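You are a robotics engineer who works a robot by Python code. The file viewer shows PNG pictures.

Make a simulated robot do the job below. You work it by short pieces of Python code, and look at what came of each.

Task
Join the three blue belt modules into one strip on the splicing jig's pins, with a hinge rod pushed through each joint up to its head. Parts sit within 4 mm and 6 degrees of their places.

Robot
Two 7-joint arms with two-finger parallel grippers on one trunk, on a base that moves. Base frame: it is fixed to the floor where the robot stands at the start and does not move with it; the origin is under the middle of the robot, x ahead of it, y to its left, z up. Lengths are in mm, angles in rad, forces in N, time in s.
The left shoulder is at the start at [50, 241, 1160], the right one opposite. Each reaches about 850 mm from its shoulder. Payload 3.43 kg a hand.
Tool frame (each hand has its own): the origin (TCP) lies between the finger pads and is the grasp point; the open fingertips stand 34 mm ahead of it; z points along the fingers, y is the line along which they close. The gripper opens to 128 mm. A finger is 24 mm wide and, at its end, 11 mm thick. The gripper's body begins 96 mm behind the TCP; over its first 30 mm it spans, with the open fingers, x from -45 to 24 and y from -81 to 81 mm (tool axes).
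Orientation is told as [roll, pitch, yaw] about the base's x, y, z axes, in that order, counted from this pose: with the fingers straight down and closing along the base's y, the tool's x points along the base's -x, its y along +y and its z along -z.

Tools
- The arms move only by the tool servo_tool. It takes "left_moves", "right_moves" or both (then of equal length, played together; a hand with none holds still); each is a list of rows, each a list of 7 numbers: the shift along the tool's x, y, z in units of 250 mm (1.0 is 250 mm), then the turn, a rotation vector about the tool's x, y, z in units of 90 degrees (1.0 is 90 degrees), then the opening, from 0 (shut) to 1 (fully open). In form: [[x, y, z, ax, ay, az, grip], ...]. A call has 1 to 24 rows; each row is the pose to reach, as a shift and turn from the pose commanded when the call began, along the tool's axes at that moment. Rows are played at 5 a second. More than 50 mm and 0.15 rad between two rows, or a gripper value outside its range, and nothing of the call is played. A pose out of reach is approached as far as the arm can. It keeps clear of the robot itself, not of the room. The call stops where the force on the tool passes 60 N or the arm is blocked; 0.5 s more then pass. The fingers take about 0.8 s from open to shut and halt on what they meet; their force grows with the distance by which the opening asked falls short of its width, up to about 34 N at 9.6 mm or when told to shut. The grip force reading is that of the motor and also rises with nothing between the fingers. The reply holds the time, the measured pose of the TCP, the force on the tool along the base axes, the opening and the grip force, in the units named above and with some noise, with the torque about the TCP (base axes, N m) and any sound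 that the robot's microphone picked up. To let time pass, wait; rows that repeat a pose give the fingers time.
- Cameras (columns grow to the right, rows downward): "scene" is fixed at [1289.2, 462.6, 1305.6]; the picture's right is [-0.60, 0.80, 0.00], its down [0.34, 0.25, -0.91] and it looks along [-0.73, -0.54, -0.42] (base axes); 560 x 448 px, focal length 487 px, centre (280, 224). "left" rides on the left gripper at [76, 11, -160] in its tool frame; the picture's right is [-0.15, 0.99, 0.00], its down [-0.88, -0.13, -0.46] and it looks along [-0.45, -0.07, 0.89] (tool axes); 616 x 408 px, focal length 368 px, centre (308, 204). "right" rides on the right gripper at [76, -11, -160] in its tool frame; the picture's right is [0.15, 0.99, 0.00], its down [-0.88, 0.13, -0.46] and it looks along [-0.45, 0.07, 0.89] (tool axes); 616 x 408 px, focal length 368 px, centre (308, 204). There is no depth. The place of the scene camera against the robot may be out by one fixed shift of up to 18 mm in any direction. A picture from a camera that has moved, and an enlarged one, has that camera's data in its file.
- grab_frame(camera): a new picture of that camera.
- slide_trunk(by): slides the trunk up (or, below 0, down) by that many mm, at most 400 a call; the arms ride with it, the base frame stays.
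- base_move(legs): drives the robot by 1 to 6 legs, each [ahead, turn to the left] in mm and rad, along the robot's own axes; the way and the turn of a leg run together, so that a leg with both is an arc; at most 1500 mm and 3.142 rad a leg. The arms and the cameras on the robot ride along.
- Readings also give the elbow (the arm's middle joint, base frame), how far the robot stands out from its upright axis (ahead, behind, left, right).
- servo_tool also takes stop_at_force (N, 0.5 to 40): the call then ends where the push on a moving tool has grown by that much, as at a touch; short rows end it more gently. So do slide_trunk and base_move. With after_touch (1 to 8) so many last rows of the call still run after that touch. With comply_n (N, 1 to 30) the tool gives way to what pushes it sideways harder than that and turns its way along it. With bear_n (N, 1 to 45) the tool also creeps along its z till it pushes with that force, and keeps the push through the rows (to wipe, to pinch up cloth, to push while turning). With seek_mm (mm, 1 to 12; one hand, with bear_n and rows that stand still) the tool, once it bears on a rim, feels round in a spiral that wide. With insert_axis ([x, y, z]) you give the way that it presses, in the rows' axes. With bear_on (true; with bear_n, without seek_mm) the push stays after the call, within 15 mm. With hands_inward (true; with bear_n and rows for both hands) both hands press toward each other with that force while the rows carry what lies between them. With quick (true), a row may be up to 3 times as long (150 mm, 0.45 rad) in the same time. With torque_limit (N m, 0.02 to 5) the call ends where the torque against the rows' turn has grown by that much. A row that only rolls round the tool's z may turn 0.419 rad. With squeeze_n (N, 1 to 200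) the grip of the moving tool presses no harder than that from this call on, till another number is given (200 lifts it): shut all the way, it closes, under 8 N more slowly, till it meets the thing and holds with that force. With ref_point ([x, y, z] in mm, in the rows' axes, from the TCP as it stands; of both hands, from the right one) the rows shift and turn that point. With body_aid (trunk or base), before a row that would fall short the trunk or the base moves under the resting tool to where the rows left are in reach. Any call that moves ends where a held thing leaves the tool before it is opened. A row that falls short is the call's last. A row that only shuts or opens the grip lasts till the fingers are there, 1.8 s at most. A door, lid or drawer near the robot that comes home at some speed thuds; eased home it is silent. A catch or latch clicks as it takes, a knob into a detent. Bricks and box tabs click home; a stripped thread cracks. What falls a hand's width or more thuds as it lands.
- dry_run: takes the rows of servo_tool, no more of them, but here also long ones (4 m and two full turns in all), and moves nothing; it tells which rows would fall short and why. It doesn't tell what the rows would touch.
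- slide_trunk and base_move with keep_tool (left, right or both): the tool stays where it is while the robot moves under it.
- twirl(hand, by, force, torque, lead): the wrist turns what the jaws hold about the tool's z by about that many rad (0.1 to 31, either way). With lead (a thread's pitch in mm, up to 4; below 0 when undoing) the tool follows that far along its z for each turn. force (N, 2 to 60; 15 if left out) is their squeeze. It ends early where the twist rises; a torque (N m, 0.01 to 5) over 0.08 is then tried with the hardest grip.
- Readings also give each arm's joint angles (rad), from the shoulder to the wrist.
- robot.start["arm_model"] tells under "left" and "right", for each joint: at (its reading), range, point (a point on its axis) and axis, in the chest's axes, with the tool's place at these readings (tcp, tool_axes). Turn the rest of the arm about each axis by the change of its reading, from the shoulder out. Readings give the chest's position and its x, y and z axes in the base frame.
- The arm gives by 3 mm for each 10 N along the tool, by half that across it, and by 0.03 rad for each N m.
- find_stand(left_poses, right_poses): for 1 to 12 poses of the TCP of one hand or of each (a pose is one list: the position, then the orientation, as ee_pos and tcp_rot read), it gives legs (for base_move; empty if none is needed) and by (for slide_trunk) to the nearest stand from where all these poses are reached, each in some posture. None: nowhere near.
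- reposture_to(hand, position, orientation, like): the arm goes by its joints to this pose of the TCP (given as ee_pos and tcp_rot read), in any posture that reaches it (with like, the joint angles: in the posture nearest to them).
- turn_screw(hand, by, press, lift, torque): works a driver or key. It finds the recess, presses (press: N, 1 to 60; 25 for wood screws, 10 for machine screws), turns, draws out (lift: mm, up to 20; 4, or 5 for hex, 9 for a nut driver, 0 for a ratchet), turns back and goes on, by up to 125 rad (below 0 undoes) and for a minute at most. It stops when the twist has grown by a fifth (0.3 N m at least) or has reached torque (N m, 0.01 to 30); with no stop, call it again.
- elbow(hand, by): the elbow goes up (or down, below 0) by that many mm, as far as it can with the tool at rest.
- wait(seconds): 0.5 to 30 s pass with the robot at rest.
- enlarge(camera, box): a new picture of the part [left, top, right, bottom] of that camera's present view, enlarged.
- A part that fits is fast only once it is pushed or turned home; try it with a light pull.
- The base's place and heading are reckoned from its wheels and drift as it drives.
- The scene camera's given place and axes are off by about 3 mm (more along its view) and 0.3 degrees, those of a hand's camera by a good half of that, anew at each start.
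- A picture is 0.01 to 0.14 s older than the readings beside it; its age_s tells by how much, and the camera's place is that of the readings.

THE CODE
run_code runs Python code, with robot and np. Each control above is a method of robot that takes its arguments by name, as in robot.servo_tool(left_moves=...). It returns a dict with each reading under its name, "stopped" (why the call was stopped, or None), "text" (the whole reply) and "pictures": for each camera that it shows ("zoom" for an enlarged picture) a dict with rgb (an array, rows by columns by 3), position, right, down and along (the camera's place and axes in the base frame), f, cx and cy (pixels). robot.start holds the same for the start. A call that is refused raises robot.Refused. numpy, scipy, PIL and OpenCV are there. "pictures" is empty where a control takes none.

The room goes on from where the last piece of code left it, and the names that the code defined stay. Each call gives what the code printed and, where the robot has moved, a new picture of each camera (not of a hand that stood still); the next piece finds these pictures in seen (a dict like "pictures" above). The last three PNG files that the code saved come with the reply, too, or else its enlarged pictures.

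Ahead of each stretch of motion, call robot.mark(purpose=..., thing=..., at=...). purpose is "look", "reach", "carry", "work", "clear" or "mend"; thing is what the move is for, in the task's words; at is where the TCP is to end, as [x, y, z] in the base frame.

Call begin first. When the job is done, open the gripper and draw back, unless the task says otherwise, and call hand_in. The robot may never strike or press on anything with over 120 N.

Request:
begin()

```text
The code runs in /workdir/runs/start0.
time: 0.0
left_ee_pos: [304.7, 12.4, 1227.4]
left_tcp_rot: [-0.001, 0.001, 0.001]
left_wrist_force: [0.2, -0.3, -0.2]
left_torque: [0.03, 0.0, 0.0]
left_finger_gap: 128.0
left_grip_force: 0.1
left_joint angles: [2.108, 0.185, -1.154, 1.585, -0.972, 2.011, -1.487]
left_elbow: [312.4, 280.6, 1322.3]
right_ee_pos: [361.1, -252.8, 1171.2]
right_tcp_rot: [0.001, 0.001, -0.001]
right_wrist_force: [0.2, -0.4, 0.5]
right_torque: [-0.01, 0.01, 0.02]
right_finger_gap: 128.0
right_grip_force: 0.1
right_joint angles: [-0.349, 2.34, 0.846, 1.859, 2.358, -1.651, 0.785]
right_elbow: [138.6, -451.4, 1366.0]
trunk travel left (down, up): [-331.0, 70.0]
robot x, y, heading: [1.1, 3.5, -0.001]
stands out: [409.0, 280.0, 344.0, 527.0]
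chest position: [-0.3, 0.8, 1160.0]
chest axes: [[1.0, 0.0, 0.0], [0.0, 1.0, 0.0], [0.0, 0.0, 1.0]]
at 0 s; pictures: scene, right, left
```

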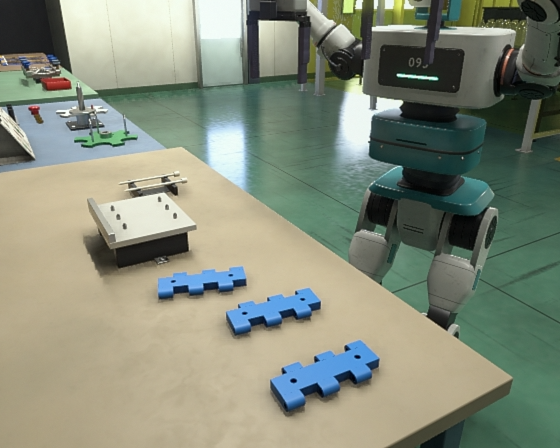

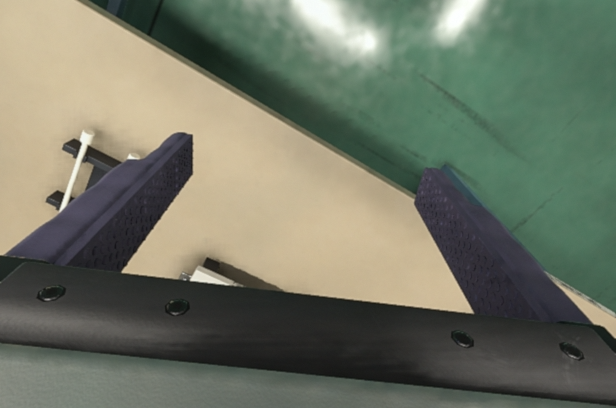

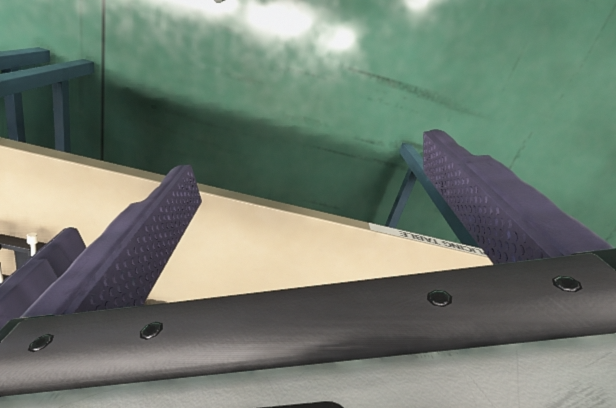

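```python
from PIL import Image
import json
print(robot.start.keys())
for k,v in robot.start['pictures'].items():
    print(k,{a:(b if a!='rgb' else b.shape) for a,b in v.items()})
print(robot.start['arm_model'])
z1=robot.enlarge(camera='scene',box=[75,160,215,272])
z2=robot.enlarge(camera='scene',box=[145,235,265,331])
z3=robot.enlarge(camera='scene',box=[255,320,395,432])
print(z1['text'])
```

```text
dict_keys(['stopped', 'text', 'time', 'left_ee_pos', 'left_tcp_rot', 'left_wrist_force', 'left_torque', 'left_finger_gap', 'left_grip_force', 'left_joint angles', 'left_elbow', 'right_ee_pos', 'right_tcp_rot', 'right_wrist_force', 'right_torque', 'right_finger_gap', 'right_grip_force', 'right_joint angles', 'right_elbow', 'trunk travel left (down, up)', 'robot x, y, heading', 'stands out', 'chest position', 'chest axes', 'pictures', 'arm_model'])
scene {'position': array([1289.2,  462.6, 1305.6]), 'right': array([-0.5969,  0.8023,  0.    ]), 'down': array([ 0.3365,  0.2504, -0.9078]), 'along': array([-0.7283, -0.5418, -0.4194]), 'f': 486.8, 'cx': 280.0, 'cy': 224.0, 'age_s': 0.035, 'rgb': (448, 560, 3)}
right {'position': array([ 285.8, -264.8, 1329.4]), 'right': array([-1.468e-01,  9.891e-01,  7.000e-04]), 'down': array([0.8805, 0.1305, 0.4559]), 'along': array([ 0.4508,  0.0675, -0.89  ]), 'f': 368.0, 'cx': 308.0, 'cy': 204.0, 'age_s': 0.016, 'rgb': (408, 616, 3)}
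left {'position': array([ 228.5,   24.2, 1386.4]), 'right': array([1.439e-01, 9.896e-01, 1.000e-04]), 'down': array([ 0.8812, -0.1281,  0.455 ]), 'along': array([ 0.4504, -0.0654, -0.8904]), 'f': 368.0, 'cx': 308.0, 'cy': 204.0, 'age_s': 0.02, 'rgb': (408, 616, 3)}
{'left': {'at': [2.10818, 0.18448, -1.15454, 1.58441, -0.97285, 2.00992, -1.48632], 'range': [[-1.15192, 2.96706], [-0.40143, 2.56563], [-2.56563, 2.56563], [0.03491, 2.51327], [-2.86234, 2.86234], [-2.00713, 2.00713], [-3.00197, 3.00197]], 'point': [[50.0, 176.7, 0.0], [50.0, 241.1, 0.0], [128.5, 258.2, 46.8], [310.5, 280.0, 164.7], [320.3, 196.9, 215.8], [305.1, 13.0, 302.8], [305.1, 13.0, 247.8]], 'axis': [[0.0, -1.0, 0.0], [-0.5119, 0.0, 0.859], [-0.8445, -0.1835, -0.5032], [0.5319, -0.3975, -0.7477], [0.0744, 0.9015, -0.4264], [0.9966, -0.0823, -0.0001], [0.0002, 0.0013, 1.0]], 'slides': [False, False, False, False, False, False, False], 'tcp': [305.0, 12.7, 66.8], 'tool_axes': [[-1.0, -0.0021, 0.0002], [-0.0021, 1.0, -0.0013], [-0.0002, -0.0013, -1.0]]}, 'right': {'at': [-0.34819, 2.34066, 0.84561, 1.85912, 2.35829, -1.65126, 0.78505], 'range': [[-1.15192, 2.96706], [-0.40143, 2.56563], [-2.56563, 2.56563], [0.03491, 2.51327], [-2.86234, 2.86234], [-2.00713, 2.00713], [-3.00197, 3.00197]], 'point': [[50.0, -176.8, 0.0], [50.0, -241.2, 0.0], [72.1, -307.9, 60.9], [139.8, -453.3, 208.4], [216.7, -396.6, 230.3], [360.7, -253.0, 246.9], [360.7, -253.0, 191.9]], 'axis': [[0.0, -1.0, 0.0], [-0.94, 0.0, 0.3413], [0.2376, -0.7179, 0.6543], [-0.541, 0.4617, 0.703], [0.706, 0.7036, 0.0812], [0.7059, -0.7083, 0.0004], [0.0008, 0.0003, -1.0]], 'slides': [False, False, False, False, False, False, False], 'tcp': [360.9, -253.0, 10.9], 'tool_axes': [[-1.0, 0.0014, -0.0008], [0.0014, 1.0, 0.0003], [0.0008, 0.0003, -1.0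]]}}
4.00 times; it has an f, cx and cy of its own
at 0 s; pictures: 002_zoom.png, 003_zoom.png, 004_zoom.png
```

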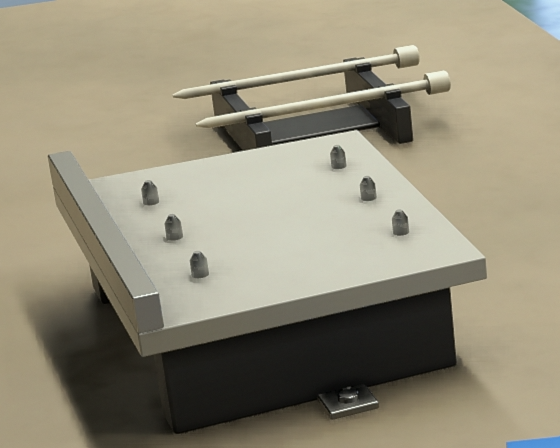

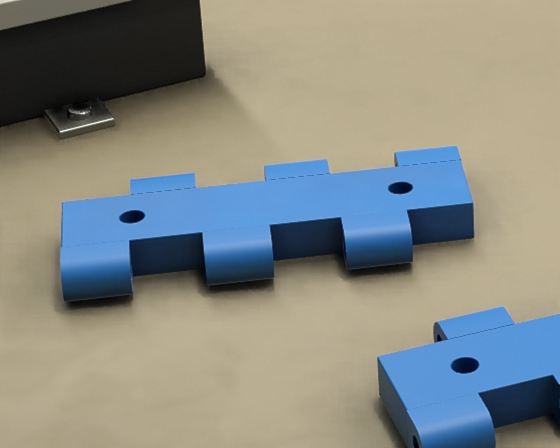

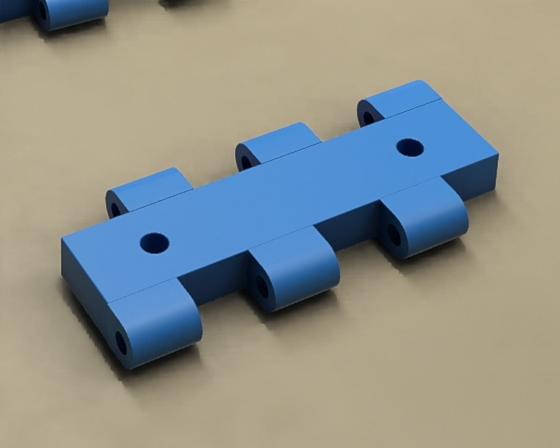

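```python
import cv2
from scipy.spatial.transform import Rotation as Rot
from scipy.optimize import least_squares
def ray(p,u,v):
    d=np.array(p['along'])+np.array(p['right'])*(u-p['cx'])/p['f']+np.array(p['down'])*(v-p['cy'])/p['f']
    return np.array(p['position'],float),d/np.linalg.norm(d)
def onz(p,u,v,z):
    o,d=ray(p,u,v); return o+d*(z-o[2])/d[2]
def proj(p,X):
    d=np.atleast_2d(X)-np.array(p['position'])
    w=d@np.array(p['along'])
    return np.stack([p['cx']+p['f']*(d@np.array(p['right']))/w,p['cy']+p['f']*(d@np.array(p['down']))/w],-1).squeeze()
def tri(obs):
    A=np.zeros((3,3));b=np.zeros(3)
    rs=[ray(*o) for o in obs]
    for o,d in rs:
        M=np.eye(3)-np.outer(d,d);A+=M;b+=M@o
    X=np.linalg.solve(A,b)
    return X,[np.linalg.norm(np.cross(X-o,d)) for o,d in rs]
np.set_printoptions(precision=2,suppress=True)
Z1,Z2,Z3=[z['pictures']['zoom'] for z in (z1,z2,z3)]
print({k:v for k,v in Z1.items() if k!='rgb'})
def zoom(c,box): return robot.enlarge(camera=c,box=box)['pictures']['zoom']
R1=zoom('right',[20,115,174,217])
L1=zoom('left',[0,215,103,283])
R2=zoom('right',[160,235,310,335])
```

```text
{'position': array([1289.2,  462.6, 1305.6]), 'right': array([-0.6,  0.8,  0. ]), 'down': array([ 0.34,  0.25, -0.91]), 'along': array([-0.73, -0.54, -0.42]), 'f': 1947.0, 'cx': 820.0, 'cy': 256.0, 'age_s': 0.035}
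at 0 s; pictures: 005_zoom.png, 006_zoom.png, 007_zoom.png
```

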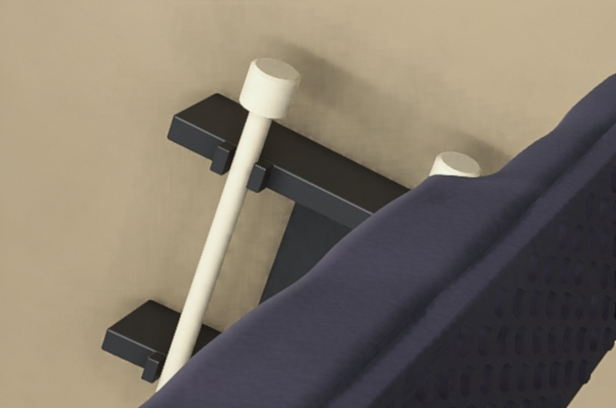

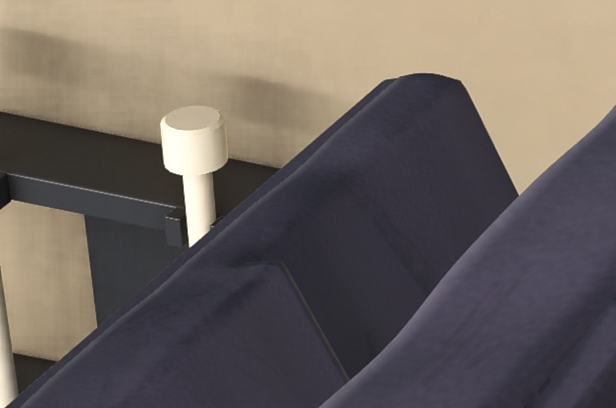

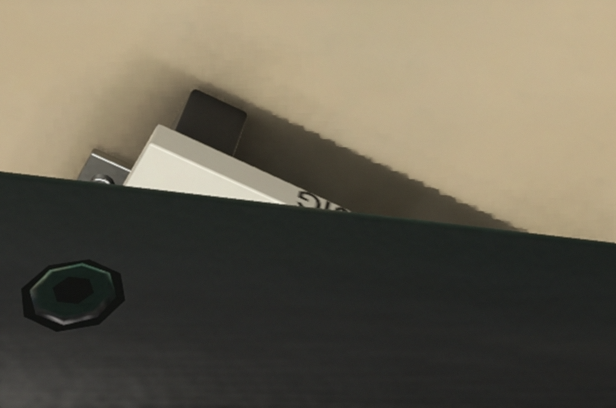

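```python
print(tri([(Z1,406,56),(R1,270,88)]))
print(tri([(Z1,437,82),(L1,194,140)]))
print(tri([(R1,456,163),(L1,193,118)]))
print(tri([(Z1,357,131),(R2,150,143)]))
S0=robot.start['pictures']['scene'];R0=robot.start['pictures']['right'];L0=robot.start['pictures']['left']
Z4=zoom('scene',[215,270,335,366])
Z5=zoom('scene',[112,150,205,224])
Z6=zoom('scene',[80,185,173,259])
```

```text
(array([ 456.06, -511.99,  880.27]), [np.float64(6.174289934833758), np.float64(6.174289934833707)])
(array([ 478.05, -456.39,  880.74]), [np.float64(5.5852531088697415), np.float64(5.58525310886979)])
(array([ 476.94, -462.68,  878.8 ]), [np.float64(0.7635907798396181), np.float64(0.7635907798396424)])
(array([ 619.8 , -368.91,  909.56]), [np.float64(5.681315906522496), np.float64(5.681315906522602)])
at 0 s; pictures: 008_zoom.png, 009_zoom.png, 010_zoom.png
```

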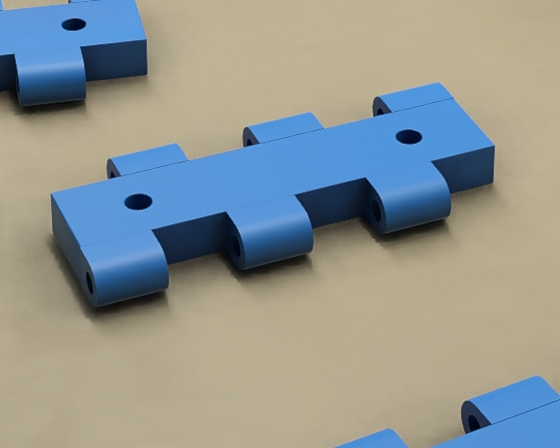

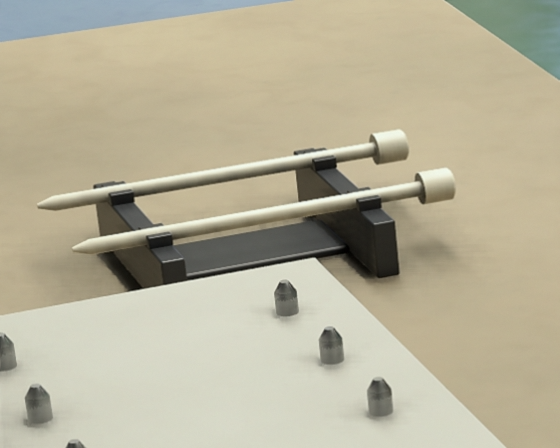

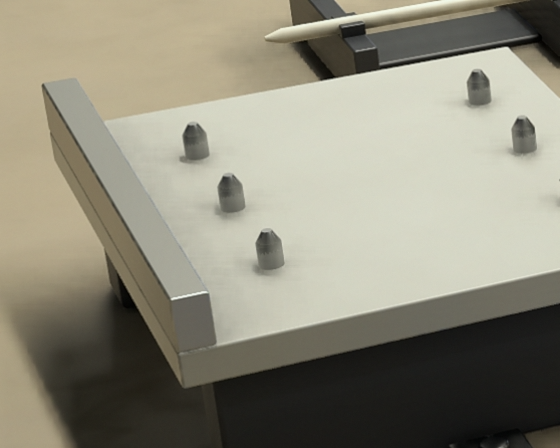

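```python
E1=zoom('right',[60,0,260,132])
E2=zoom('left',[190,170,490,369])
E3=zoom('scene',[380,300,560,444])
for zt in (845,850,855):
    print('zt',zt)
    for nm,p,pts in [('m1',Z2,[(132,216),(400,187)]),('m2',Z4,[(138,201),(408,136)]),('m3',Z3,[(154,243),(410,147)])]:
        a,b=[onz(p,*q,zt+16) for q in pts]
        print(nm,(a+b)/2,np.linalg.norm(a-b),np.degrees(np.arctan2(*(a-b)[1::-1])))
for zj in (905,910,915):
    print(zj)
    for pts in [[(150,201),(338,165)],[(173,236),(368,196)],[(199,273),(401,231)]]:
        a,b=[onz(Z1,*q,zj) for q in pts]
        print((a+b)/2,np.linalg.norm(a-b),np.degrees(np.arctan2(*(a-b)[1::-1])))
```

```text
zt 845
m1 [780.31 -85.91 861.  ] 99.97661458513785 -41.250364266208415
m2 [772.94  66.94 861.  ] 99.74650442494877 -30.44198832782776
m3 [846.58 210.27 861.  ] 100.09515148519421 -25.878923098511716
zt 850
m1 [786.03 -79.75 866.  ] 98.85227119124288 -41.25036426620836
m2 [778.75  71.39 866.  ] 98.62474886461433 -30.44198832782774
m3 [851.56 213.11 866.  ] 98.96947501774937 -25.878923098511688
zt 855
m1 [791.75 -73.58 871.  ] 97.72792779734807 -41.2503642662083
m2 [784.55  75.84 871.  ] 97.5029933042797 -30.441988327827794
m3 [856.53 215.95 871.  ] 97.84379855030456 -25.878923098511677
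905
[ 701.56 -356.68  905.  ] 100.31335986913689 -23.521167076603582
[ 721.58 -310.03  905.  ] 101.0129780248972 -22.849294967762702
[ 741.65 -262.83  905.  ] 100.63905637345259 -23.82738053552749
910
[ 708.89 -346.46  910.  ] 99.06132092918259 -23.521167076603565
[ 728.66 -300.39  910.  ] 99.75220695618897 -22.84929496776265
[ 748.48 -253.77  910.  ] 99.3829523248574 -23.827380535527535
915
[ 716.22 -336.23  915.  ] 97.80928198922834 -23.521167076603604
[ 735.75 -290.74  915.  ] 98.49143588748092 -22.849294967762845
[ 755.32 -244.72  915.  ] 98.12684827626218 -23.82738053552752
at 0 s; pictures: 011_zoom.png, 012_zoom.png, 013_zoom.png
```

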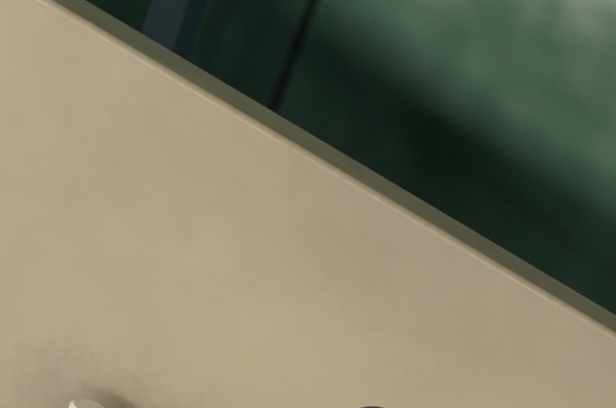

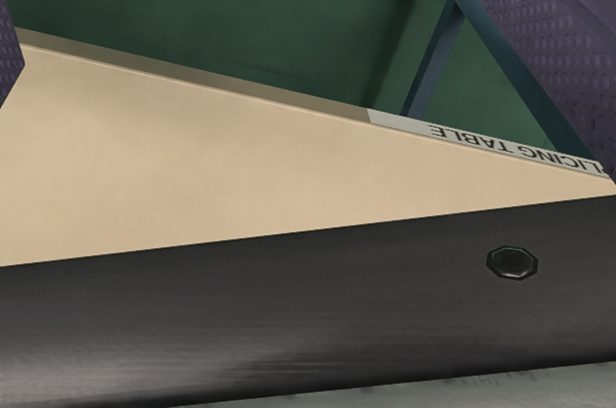

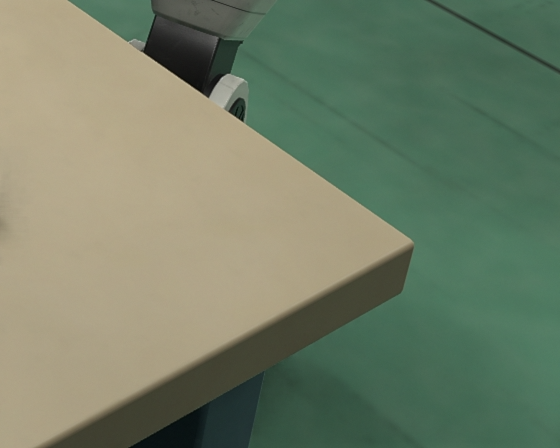

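```python
th=np.radians(-23.4);U=np.array([np.cos(th),np.sin(th),0]);V=np.array([-np.sin(th),np.cos(th),0])
def uv(X): return np.array([X@U,X@V,X[2]])
for zt in (840,850,860):
    print(zt,[uv(onz(E1,*q,zt)) for q in [(42,0),(616,334)]],[uv(onz(E2,*q,zt)) for q in [(22,43),(606,179)]],[uv(onz(E3,*q,zt)) for q in [(68,0),(414,242)]],uv(onz(S0,182,147,zt)))
def P(u,v,z): return list(U*u+V*v+np.array([0,0,z]))
lp=[P(750,231,885)+[0,0,np.radians(-41)],P(683,368,885)+[0,0,np.radians(-30)],P(694,529,885)+[0,0,np.radians(-26)],P(784,-51,945)+[0,0,th],P(784,51,945)+[0,0,th],P(784,-51,1020)+[0,0,th]]
rp=[P(620,-235,905)+[0,0,th],P(620,-290,905)+[0,0,th],P(540,-25,945)+[0,0,th],P(540,25,945)+[0,0,th],P(705,25,945)+[0,0,th]]
r=robot.find_stand(left_poses=lp,right_poses=rp);print(r['text'])
E4=zoom('scene',[300,100,560,360])
```

```text
840 [array([ 497.45, -369.35,  840.  ]), array([ 493.31, -125.48,  840.  ])] [array([492.51,   9.67, 840.  ]), array([490.45, 522.36, 840.  ])] [array([470.51, 434.75, 840.  ]), array([470.71, 651.34, 840.  ])] [ 472.89 -657.85  840.  ]
850 [array([ 494.8 , -364.45,  850.  ]), array([ 490.74, -125.57,  850.  ])] [array([487.16,  11.56, 850.  ]), array([485.13, 514.87, 850.  ])] [array([481.87, 445.52, 850.  ]), array([482.06, 657.46, 850.  ])] [ 484.2 -623.6  850. ]
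860 [array([ 492.14, -359.55,  860.  ]), array([ 488.17, -125.65,  860.  ])] [array([481.8 ,  13.45, 860.  ]), array([479.82, 507.38, 860.  ])] [array([493.23, 456.3 , 860.  ]), array([493.42, 663.59, 860.  ])] [ 495.51 -589.36  860.  ]
legs: None
by: None
at 0 s; pictures: scene, 015_zoom.png
```

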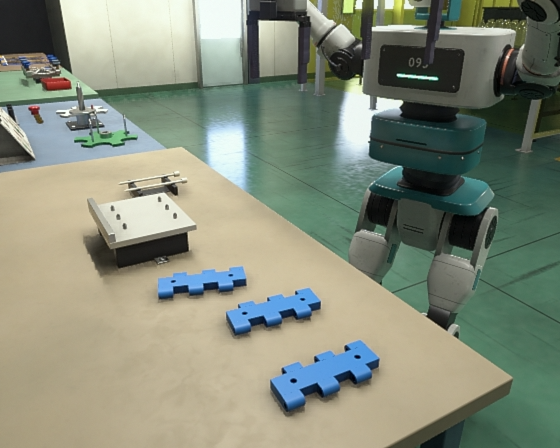

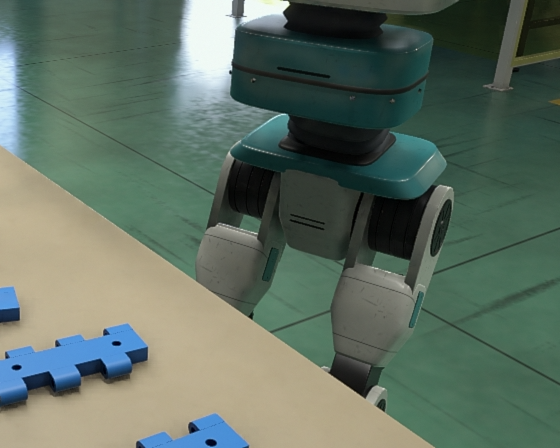

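```python
AM=robot.start['arm_model']
def fk(h,q):
    m=AM[h];R=np.eye(3);t=np.zeros(3);pts=[]
    for i in range(7):
        p=np.array(m['point'][i]);a=np.array(m['axis'][i]);a=a/np.linalg.norm(a)
        pts.append(R@p+t)
        Ri=Rot.from_rotvec(a*(q[i]-m['at'][i])).as_matrix()
        t=R@(p-Ri@p)+t;R=R@Ri
    return R@np.array(m['tcp'])+t,R@np.array(m['tool_axes']).T,pts
RD=np.diag([-1.,1,-1])
def Rof(rpy): return Rot.from_euler('xyz',rpy).as_matrix()@RD
def rpyof(R): return Rot.from_matrix(R@RD).as_euler('xyz')
def ik(h,p,R,q0=None,w=0.5):
    m=AM[h];rg=np.array(m['range']);q0=np.clip(np.array(m['at'] if q0 is None else q0),rg[:,0]+.03,rg[:,1]-.03)
    def f(q):
        t,Rq,_=fk(h,q)
        return np.r_[t-p,200*Rot.from_matrix(Rq@R.T).as_rotvec(),w*(q-q0)]
    s=least_squares(f,q0,bounds=(rg[:,0]+.02,rg[:,1]-.02))
    return s.x,np.linalg.norm(s.fun[:6])
for h in ('left','right'):
    pts=np.array(AM[h]['point']);print(np.linalg.norm(pts[3]-pts[1]),np.linalg.norm(pts[5]-pts[3]))
for a in ('left_poses',):
    print(robot.find_stand(left_poses=lp)['text'])
    print(robot.find_stand(left_poses=lp[3:])['text'])
    print(robot.find_stand(left_poses=lp[:3])['text'])
    print(robot.find_stand(right_poses=rp)['text'])
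for du in (220,260,300):
    out=[]
    for h,ps in (('left',lp),('right',rp)):
        for p in ps:
            q,e=ik(h,uv(np.array(p[:3]))-[du,0,1160],Rof([0,0,p[5]-th]))
            out.append((round(e,1),round(q[3],2)))
    print(du,[(float(a),float(b)) for a,b in out])
```

```text
310.6437670387095 300.64891484919747
310.61392434982696 300.6645140351618
legs: [[0.0, -0.464], [335.4, 0.0], [0.0, -0.059]]
by: 0.0
legs: [[0.0, -0.927], [375.0, 0.0], [0.0, 0.665]]
by: 0.0
legs: [[300.0, 0.0], [0.0, -0.262]]
by: 0.0
legs: [[150.0, 0.0]]
by: 0.0
220 [(0.0, 1.46), (0.0, 1.69), (19.1, 1.38), (0.0, 0.64), (0.0, 1.05), (0.0, 0.53), (0.0, 2.05), (0.0, 2.04), (56.8, 2.26), (90.5, 2.27), (118.3, 1.93)]
260 [(0.0, 1.66), (0.0, 1.86), (13.3, 1.52), (0.0, 0.98), (0.0, 1.29), (0.0, 0.91), (0.0, 2.21), (0.0, 2.19), (56.4, 2.36), (90.2, 2.36), (107.8, 2.01)]
300 [(0.0, 1.84), (0.0, 2.02), (9.6, 1.66), (0.0, 1.22), (0.0, 1.5), (0.0, 1.16), (0.0, 2.36), (0.0, 2.34), (58.8, 2.46), (92.4, 2.45), (99.7, 2.09)]
at 0 s; pictures: scene
```

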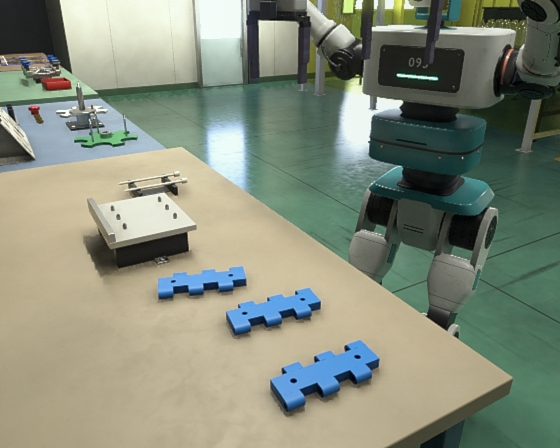

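```python
import time
def rodr(a,t):
    K=np.array([[0,-a[2],a[1]],[a[2],0,-a[0]],[-a[1],a[0],0]]);return np.eye(3)+np.sin(t)*K+(1-np.cos(t))*K@K
MM={h:dict(p=np.array(AM[h]['point']),a=np.array(AM[h]['axis'])/np.linalg.norm(AM[h]['axis'],axis=1)[:,None],at=np.array(AM[h]['at']),rg=np.array(AM[h]['range']),tcp=np.array(AM[h]['tcp']),T=Rot.from_matrix(np.array(AM[h]['tool_axes']).T).as_matrix()) for h in AM}
def fkj(h,q):
    m=MM[h];R=np.eye(3);t=np.zeros(3);pts=np.zeros((7,3));ax=np.zeros((7,3))
    for i in range(7):
        p=m['p'][i];pts[i]=R@p+t;ax[i]=R@m['a'][i]
        Ri=rodr(m['a'][i],q[i]-m['at'][i]);t=R@(p-Ri@p)+t;R=R@Ri
    x=R@m['tcp']+t
    return x,R@m['T'],pts,np.vstack([np.cross(ax,x-pts).T,200*ax.T])
def ik2(h,p,R,q0,n=60,mar=0.05,cen=0.15):
    rg=MM[h]['rg'];q=np.clip(np.array(q0,float),rg[:,0]+mar,rg[:,1]-mar);mid=rg.mean(1);hw=(rg[:,1]-rg[:,0])/2
    for it in range(n):
        x,Rq,pts,J=fkj(h,q)
        e=np.r_[p-x,200*Rot.from_matrix(R@Rq.T).as_rotvec()]
        s=(q-mid)/hw
        W=np.diag(np.clip(1-np.abs(s)**6,0.05,1))
        Jp=W@J.T@np.linalg.inv(J@W@J.T+25*np.eye(6))
        dq=Jp@e+(np.eye(7)-Jp@J)@(-cen*s**5*(it<n-6))
        dq*=min(1,0.3/np.abs(dq).max()) if np.abs(dq).max()>0 else 1
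        q=np.clip(q+dq,rg[:,0]+mar,rg[:,1]-mar)
    return q,np.linalg.norm(e),np.min(np.minimum(q-rg[:,0],rg[:,1]-q)),pts[3]
rng=np.random.default_rng(0)
t0=time.time()
du=240
for h,ps in (('left',[lp[2],lp[3]]),('right',[rp[1],rp[3],rp[4]])):
    for p in ps:
        sols=[]
        for k in range(16):
            rg=MM[h]['rg'];q,e,mg,el=ik2(h,uv(np.array(p[:3]))-[du,0,1160],Rof([0,0,p[5]-th]),rng.uniform(rg[:,0],rg[:,1]) if k else MM[h]['at'],n=80,cen=0.5)
            if k==0: print(h,uv(np.array(p[:3])),'from now',q,round(e,1),round(mg,2),el)
            if e<1 and all(np.abs(q-s).max()>0.5 for s in sols): sols.append(q);print('   ',q,round(mg,2),el)
print(time.time()-t0)
```

```text
left [694. 529. 885.] from now [ 1.49  1.29 -1.59  1.37 -1.58  1.47 -2.95] 30.5 0.05 [154.88 533.36  -9.21]
    [ 1.58 -0.05  1.71  1.37 -1.61 -1.43 -1.36] 0.35 [360.6  246.1    1.35]
    [-0.82  2.46 -0.17  1.37 -0.42  0.84  2.74] 0.11 [236.65 440.1  148.54]
    [-0.85  2.1   0.32  1.37  2.08 -1.09 -0.07] 0.3 [184.1  505.97  91.45]
    [ 1.35  1.29 -1.41  1.37  1.52 -1.51  0.04] 0.5 [153.99 533.16 -19.7 ]
left [784. -51. 945.] from now [ 1.67 -0.13 -1.69  0.83 -1.41  1.54 -2.19] 0.0 0.27 [353.64 181.54  27.44]
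    [ 1.67 -0.13 -1.69  0.83 -1.41  1.54 -2.19] 0.27 [353.64 181.54  27.44]
    [ 1.63 -0.13 -1.61  0.83  1.65 -1.58  0.96] 0.28 [354.55 182.54  17.79]
right [ 620. -290.  905.] from now [-0.76  2.24  0.5   2.12  1.82 -1.02  0.88] 0.0 0.32 [ 201.06 -477.84  132.9 ]
    [-0.76  2.24  0.5   2.12  1.82 -1.02  0.88] 0.32 [ 201.06 -477.84  132.9 ]
    [ 1.53  1.18 -1.59  2.12  1.53 -1.53  0.94] 0.4 [ 186.86 -519.97   -5.58]
right [540.  25. 945.] from now [-1.1   2.52  1.32  2.11  1.83 -1.21  1.83] 164.7 0.05 [ 286.55 -407.06  114.09]
    [ 1.85  0.14 -1.73  1.99 -1.36  1.35 -1.34] 0.52 [ 348.46 -265.26   82.59]
    [ 1.8   0.15 -1.69  1.99  1.75 -1.4   1.81] 0.52 [ 351.68 -267.13   69.21]
right [705.  25. 945.] from now [-1.1   2.52  1.19  1.62  1.94 -1.23  1.32] 213.2 0.05 [ 287.22 -407.71  111.73]
    [ 1.7   0.11 -1.68  1.39  1.72 -1.5   1.27] 0.5 [ 357.91 -255.33   38.3 ]
    [ 1.75  0.1  -1.74  1.39 -1.37  1.46 -1.88] 0.5 [ 356.03 -253.56   51.67]
1.797257423400879
at 0 s; pictures: none, as the robot has not moved
```

```python
def ony(p,u,v,y):
    o,d=ray(p,u,v); return o+d*(y-o[1])/d[1]
print('screen',ony(S0,417,68,1),'waist',ony(E4,306,98,1),'hip',ony(E4,312,176,1),'kneeL',ony(E4,365,320,100),'kneeR',ony(E4,222,270,-100))
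zt=845
names=dict(A=(62,238),B=(107,302),C=(178,278),D=(249,251),E=(315,225),F=(381,201),G=(441,177),H=(498,154),I=(441,98),J=(382,120),K=(321,143),L=(258,166),M=(192,190),N=(128,213),h1=(154,243),h2=(410,147))
Q={k:onz(Z3,*v,zt+16) for k,v in names.items()}
c=(Q['h1']+Q['h2'])/2;e=(Q['h1']-Q['h2']);e/=np.linalg.norm(e);n=np.cross([0,0,1],e)
for k in Q: print(k,round((Q[k]-c)@e,1),round((Q[k]-c)@n,1))
def up(p,k,name):
    im=cv2.resize(p['rgb'],None,fx=k,fy=k,interpolation=cv2.INTER_CUBIC);Image.fromarray(im).save(name)
Z7=zoom('scene',[265,350,345,414]);Z8=zoom('scene',[310,335,390,399])
up(Z7,2,'a.png');up(Z8,2,'b.png')
```

```text
screen [ 119.49    1.   1155.92] waist [ 79.79   1.   926.05] hip [ 10.95   1.   773.99] kneeL [-84.22 100.   481.09] kneeR [ 113.05 -100.    606.88]
A 75.2 -15.6
B 75.3 15.7
C 50.8 17.0
D 24.9 17.1
E -0.3 16.9
F -25.8 17.5
G -50.4 17.2
H -74.5 16.8
I -75.2 -16.3
J -49.7 -16.1
K -24.2 -15.8
L 1.2 -15.8
M 26.9 -15.8
N 50.9 -16.0
h1 50.0 -0.0
h2 -50.0 -0.0
at 0 s; pictures: a.png, b.png
```

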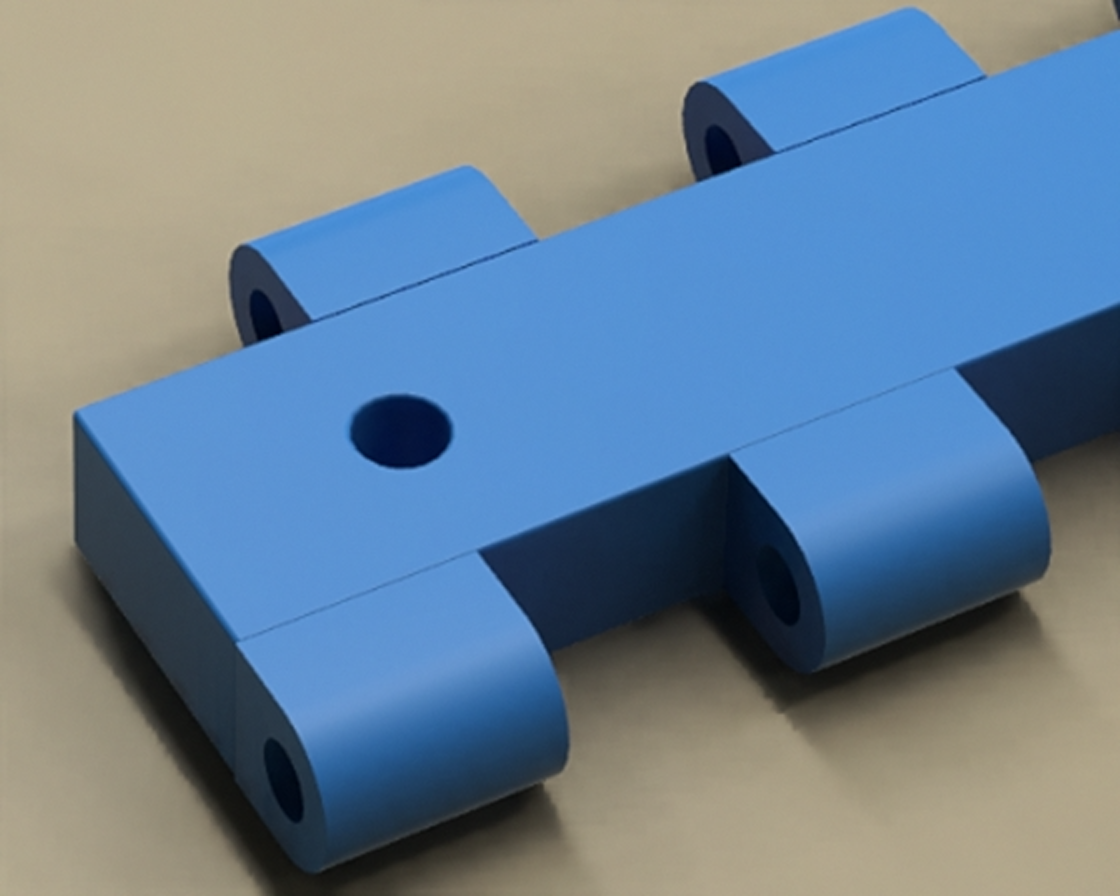

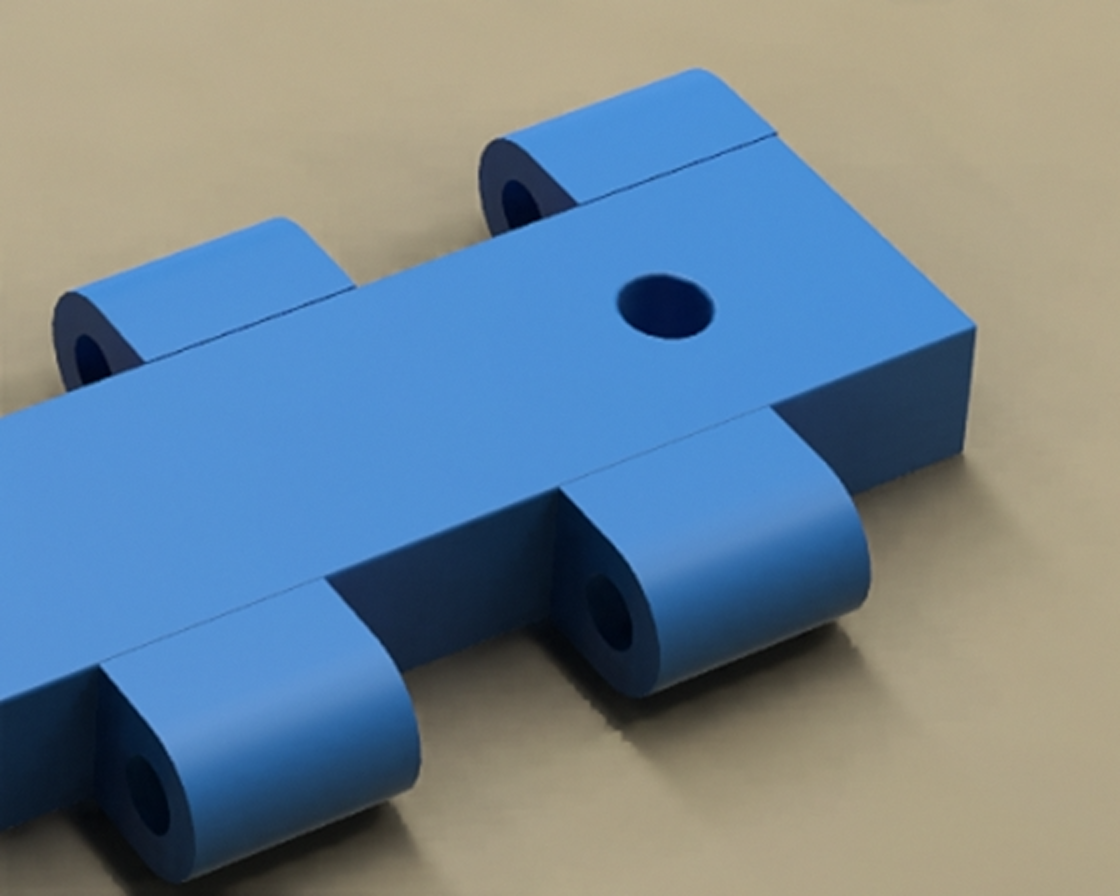

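```python
def o2(p,u,v,z,k=2): return onz(p,(u+.5)/k,(v+.5)/k,z)
zt=861
h1=o2(Z7,401,430,zt);h2=o2(Z8,665,306,zt);c=(h1+h2)/2;e=(h1-h2);print(np.linalg.norm(e));e/=np.linalg.norm(e);n=np.cross([0,0,1],e)
loc=lambda X:np.array([(X-c)@e,(X-c)@n,X[2]-c[2]])
for p,pts in ((Z7,[(75,413),(238,641),(479,550),(730,455),(955,367),(313,321),(538,240),(776,153),(987,76),(349,430),(453,431)]),(Z8,[(100,665),(325,577),(559,487),(770,405),(976,326),(778,133),(580,205),(356,288),(146,362)])):
    for q in pts: print(q,loc(o2(p,*q,zt)))
def onpl(p,u,v,X0,nn,k=2):
    o,d=ray(p,(u+.5)/k,(v+.5)/k);return o+d*((X0-o)@nn)/(d@nn)
print('end face')
for q in [(75,413),(75,541),(237,641),(236,775),(284,780),(272,738),(296,822),(264,757),(304,803),(326,820)]:
    print(q,loc(onpl(Z7,*q,c+e*75,e)))
def rel(ps,du,dv,dh=0):
    out=[]
    for p in ps:
        X=uv(np.array(p[:3]))-[du,dv,0];X=Rot.from_euler('z',-dh).apply(X);out.append(list(X)+[p[3],p[4],p[5]-th-dh])
    return out
for du,dv in ((240,0),(270,0),(300,0),(270,55),(300,60)):
    a=robot.find_stand(left_poses=rel(lp,du,dv));b=robot.find_stand(right_poses=rel(rp,du,dv))
    print(du,dv,a['legs'],a['by'],b['legs'],b['by'])
```

```text
99.76167137452049
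(75, 413) [ 75.44 -15.71   0.  ]
(238, 641) [75.26 16.29  0.  ]
(479, 550) [50.97 16.46  0.  ]
(730, 455) [24.77 16.61  0.  ]
(955, 367) [ 0.29 16.44  0.  ]
(313, 321) [ 50.28 -16.34   0.  ]
(538, 240) [ 26.07 -16.24   0.  ]
(776, 153) [ -0.47 -16.29   0.  ]
(987, 76) [-24.76 -16.32   0.  ]
(349, 430) [54.11 -2.19  0.  ]
(453, 431) [45.71  2.3   0.  ]
(100, 665) [24.77 16.61  0.  ]
(325, 577) [ 0.29 16.44  0.  ]
(559, 487) [-25.94  16.43   0.  ]
(770, 405) [-50.45  16.32   0.  ]
(976, 326) [-75.06  16.33   0.  ]
(778, 133) [-75.49 -16.31   0.  ]
(580, 205) [-51.24 -16.31   0.  ]
(356, 288) [-24.51 -16.12   0.  ]
(146, 362) [ -0.54 -16.42   0.  ]
end face
(75, 413) [ 75.   -16.62  -0.92]
(75, 541) [ 75.   -16.91 -16.57]
(237, 641) [75.   15.61 -0.71]
(236, 775) [ 75.    15.48 -16.58]
(284, 780) [75.   24.55 -9.04]
(272, 738) [75.   22.27 -6.17]
(296, 822) [ 75.    26.82 -11.9 ]
(264, 757) [75.   20.79 -9.71]
(304, 803) [75.   28.27 -8.38]
(326, 820) [75.   32.3  -6.71]
240 0 [[0.0, -0.785], [106.1, 0.0], [0.0, 0.785]] 0.0 [[0.0, -1.571], [-150.0, 0.0], [0.0, 1.571]] 0.0
270 0 [[75.0, 0.0]] 0.0 [[0.0, -1.571], [-150.0, 0.0], [0.0, 1.571]] 0.0
300 0 [[75.0, 0.0]] 0.0 [[0.0, -1.107], [-167.7, 0.0], [0.0, 1.107]] 0.0
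270 55 [[0.0, -0.785], [106.1, 0.0], [0.0, 0.785]] 0.0 [[0.0, -1.571], [-75.0, 0.0], [0.0, 1.571]] 0.0
300 60 [[0.0, -0.785], [106.1, 0.0], [0.0, 0.785]] 0.0 [[0.0, -0.785], [-106.1, 0.0], [0.0, 0.785]] 0.0
at 0 s; pictures: scene
```

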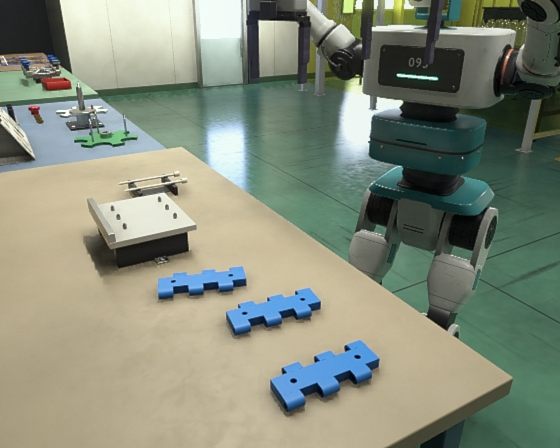

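```python
st=robot.start
CMD={h:(np.array(st[h+'_ee_pos']),Rof(st[h+'_tcp_rot'])) for h in ('left','right')}
def row(h,p,R,g,base=None):
    p0,R0=base or CMD[h]
    return [float(x) for x in np.r_[R0.T@(np.array(p)-p0)/250,Rot.from_matrix(R0.T@R).as_rotvec()/(np.pi/2),g]]
du,dv=270,30
for h,ps in (('left',lp),('right',rp)):
    for p in rel(ps,du,dv):
        a=robot.find_stand(**{h+'_poses':[p]})
        d=robot.dry_run(**{h+'_moves':[row(h,p[:3],Rof(p[3:]),1)]})
        print(h,np.array(p),a['legs'],a['by'],'|',d['text'])
```

```text
left [480.   201.   885.     0.     0.    -0.31] [] 0.0 | every row is in reach
left [413.   338.   885.     0.     0.    -0.12] [] 0.0 | every row is in reach
left [424.   499.   885.     0.     0.    -0.05] [] 0.0 | every row is in reach
left [514. -81. 945.   0.   0.   0.] [[0.0, -0.785], [106.1, 0.0], [0.0, 0.785]] 0.0 | every row is in reach
left [514.  21. 945.   0.   0.   0.] [[75.0, 0.0]] 0.0 | every row is in reach
left [ 514.  -81. 1020.    0.    0.    0.] [[0.0, -0.785], [106.1, 0.0], [0.0, 0.785]] 0.0 | every row is in reach
right [ 350. -265.  905.    0.    0.    0.] [] 0.0 | every row is in reach
right [ 350. -320.  905.    0.    0.    0.] [] 0.0 | every row is in reach
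right [270. -55. 945.   0.   0.   0.] [[0.0, -1.571], [75.0, 0.0], [0.0, 1.571]] 0.0 | right hand would fall short: row 1 (row 1: the arm would meet the other arm; short by 81.0 mm and 0.0 rad; the last pose is in reach with the trunk moved by 50.0 mm; with body_aid the robot looks for a place from which the rows are in reach)
right [270.  -5. 945.   0.   0.   0.] [[-75.0, 0.0]] 0.0 | right hand would fall short: row 1 (row 1: the arm would meet the other arm; short by 143.0 mm and 0.0 rad; the last pose is in reach with the trunk moved by 50.0 mm; with body_aid the robot looks for a place from which the rows are in reach)
right [435.  -5. 945.   0.   0.   0.] [] 0.0 | right hand would fall short: row 1 (row 1: joint 1, 2 at its end (1 is at the shoulder); short by 149.0 mm and 0.0 rad; another posture of the arm reaches the last pose; with body_aid the robot looks for a place from which the rows are in reach)
at 0 s; pictures: scene
```

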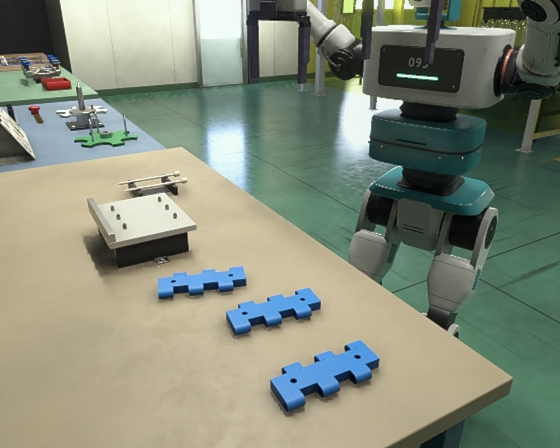

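```python
F1=zoom('left',[130,150,250,230]);F2=zoom('left',[390,115,510,195]);F3=zoom('scene',[232,20,325,94])
```

```text
at 0 s; pictures: 058_zoom.png, 059_zoom.png, 060_zoom.png
```

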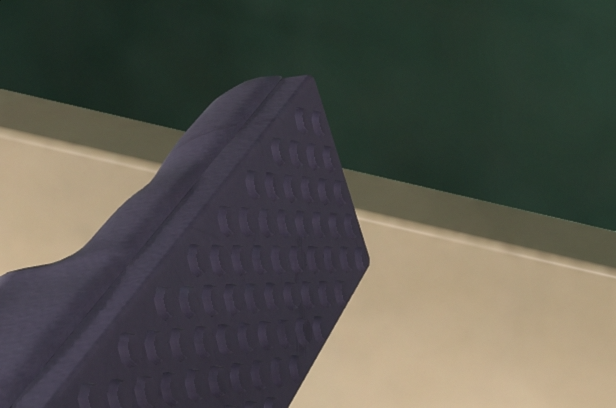

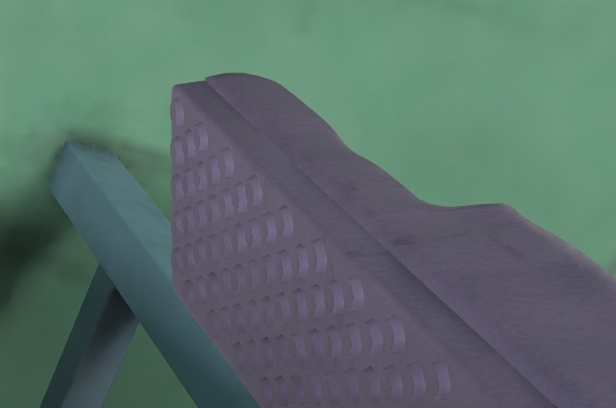

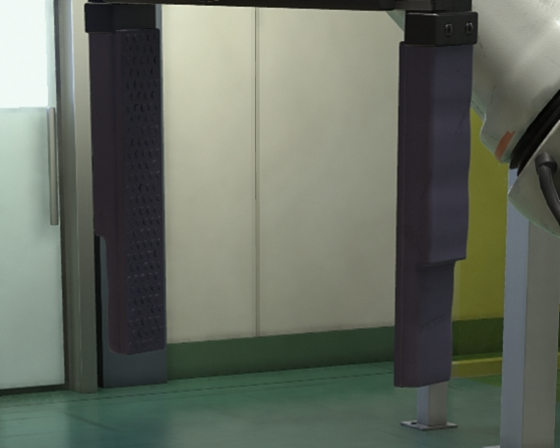

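```python
p0,Rt=CMD['left']
for p,q,y in ((F1,(312,76),-64),(F1,(370,263),-64),(F2,(174,86),64),(F2,(173,283),64)):
    o,d=ray(p,*q);o=Rt.T@(o-p0);d=Rt.T@d
    print(o,o+d*(y-o[1])/d[1],o+d*(34-o[2])/d[2])
robot.mark(purpose='reach',thing='blue belt modules and splicing jig',at=P(558,24,1227))
r=robot.base_move(legs=[[60,float(th)],[195,0]])
print(r['text'])
```

```text
[  76.35   11.72 -158.94] [ 11.97 -64.    35.08] [ 12.33 -63.58  34.  ]
[  76.35   11.72 -158.94] [-11.32 -64.    35.05] [-10.84 -63.59  34.  ]
[  76.35   11.72 -158.94] [13.94 64.   29.53] [12.46 65.24 34.  ]
[  76.35   11.72 -158.94] [-8.23 64.   30.14] [-9.96 65.07 34.  ]
time: 3.1
left_ee_pos: [524.1, -194.9, 1224.2]
left_tcp_rot: [-0.001, -0.001, -0.398]
left_wrist_force: [0.2, 0.0, -0.3]
left_torque: [-0.03, 0.02, 0.02]
left_finger_gap: 128.0
left_grip_force: 0.0
left_joint angles: [2.108, 0.185, -1.154, 1.585, -0.974, 2.011, -1.487]
left_elbow: [634.0, 48.7, 1325.2]
right_ee_pos: [471.2, -460.8, 1171.0]
right_tcp_rot: [0.001, 0.0, -0.401]
right_wrist_force: [0.1, -0.3, -0.4]
right_torque: [-0.01, 0.0, 0.0]
right_finger_gap: 128.0
right_grip_force: 0.1
right_joint angles: [-0.347, 2.342, 0.845, 1.859, 2.358, -1.651, 0.785]
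right_elbow: [188.0, -559.8, 1369.5]
trunk travel left (down, up): [-331.0, 70.0]
robot x, y, heading: [237.8, -87.3, -0.392]
stands out: [409.0, 280.0, 344.0, 527.0]
chest position: [236.6, -86.2, 1159.6]
chest axes: [[0.9209, -0.3897, -0.0002], [0.3897, 0.9209, 0.0], [0.0002, -0.0001, 1.0]]
at 3 s; pictures: scene, right, left
```

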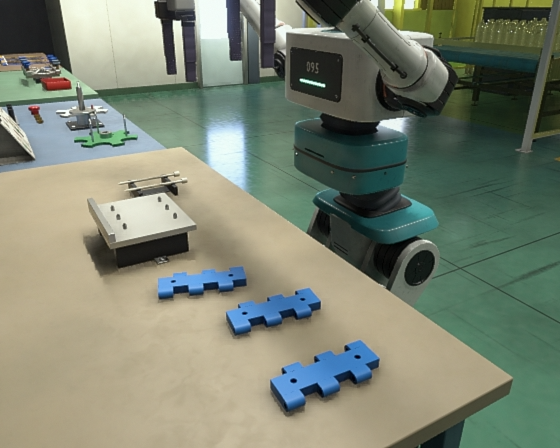

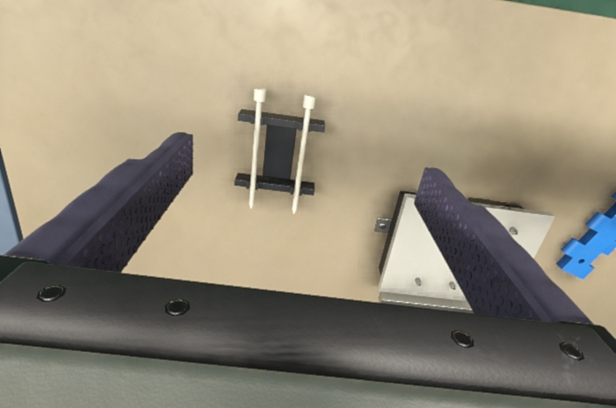

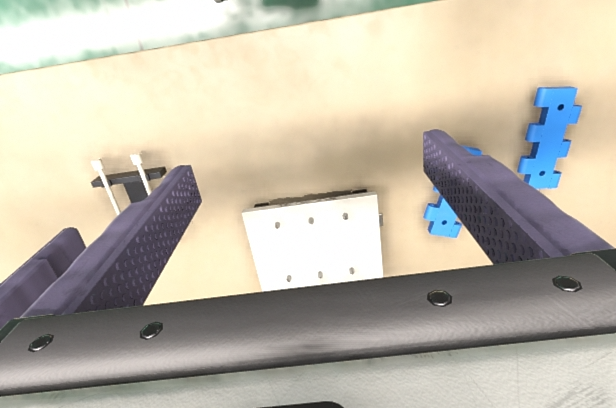

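```python
st1=r
A1=zoom('left',[235,185,395,291]);A2=zoom('left',[400,80,640-24,223+20]);A3=zoom('right',[190,80,400,219])
```

```text
at 3 s; pictures: 063_zoom.png, 064_zoom.png, 065_zoom.png
```

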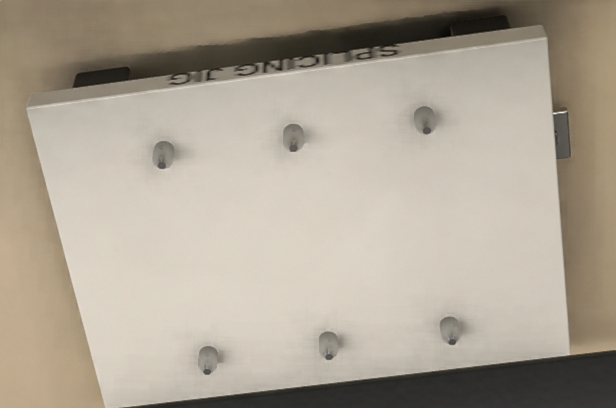

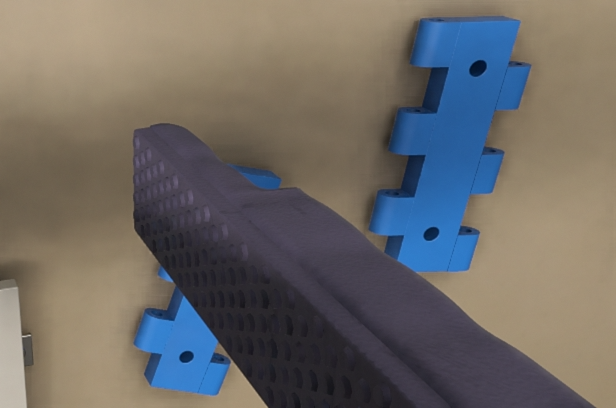

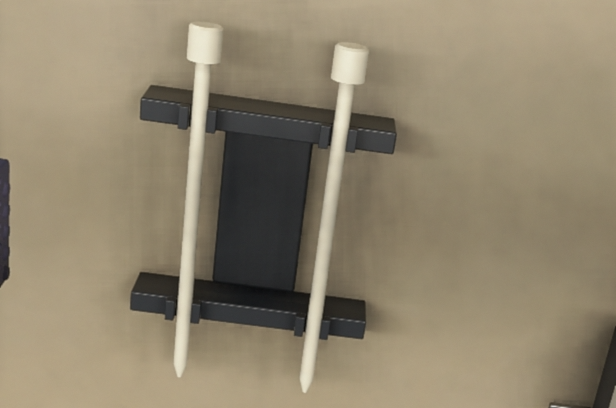

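```python
A4=zoom('right',[376,165,616,324]);A5=zoom('left',[70,140,173,208])
```

```text
at 3 s; pictures: 066_zoom.png, 067_zoom.png
```

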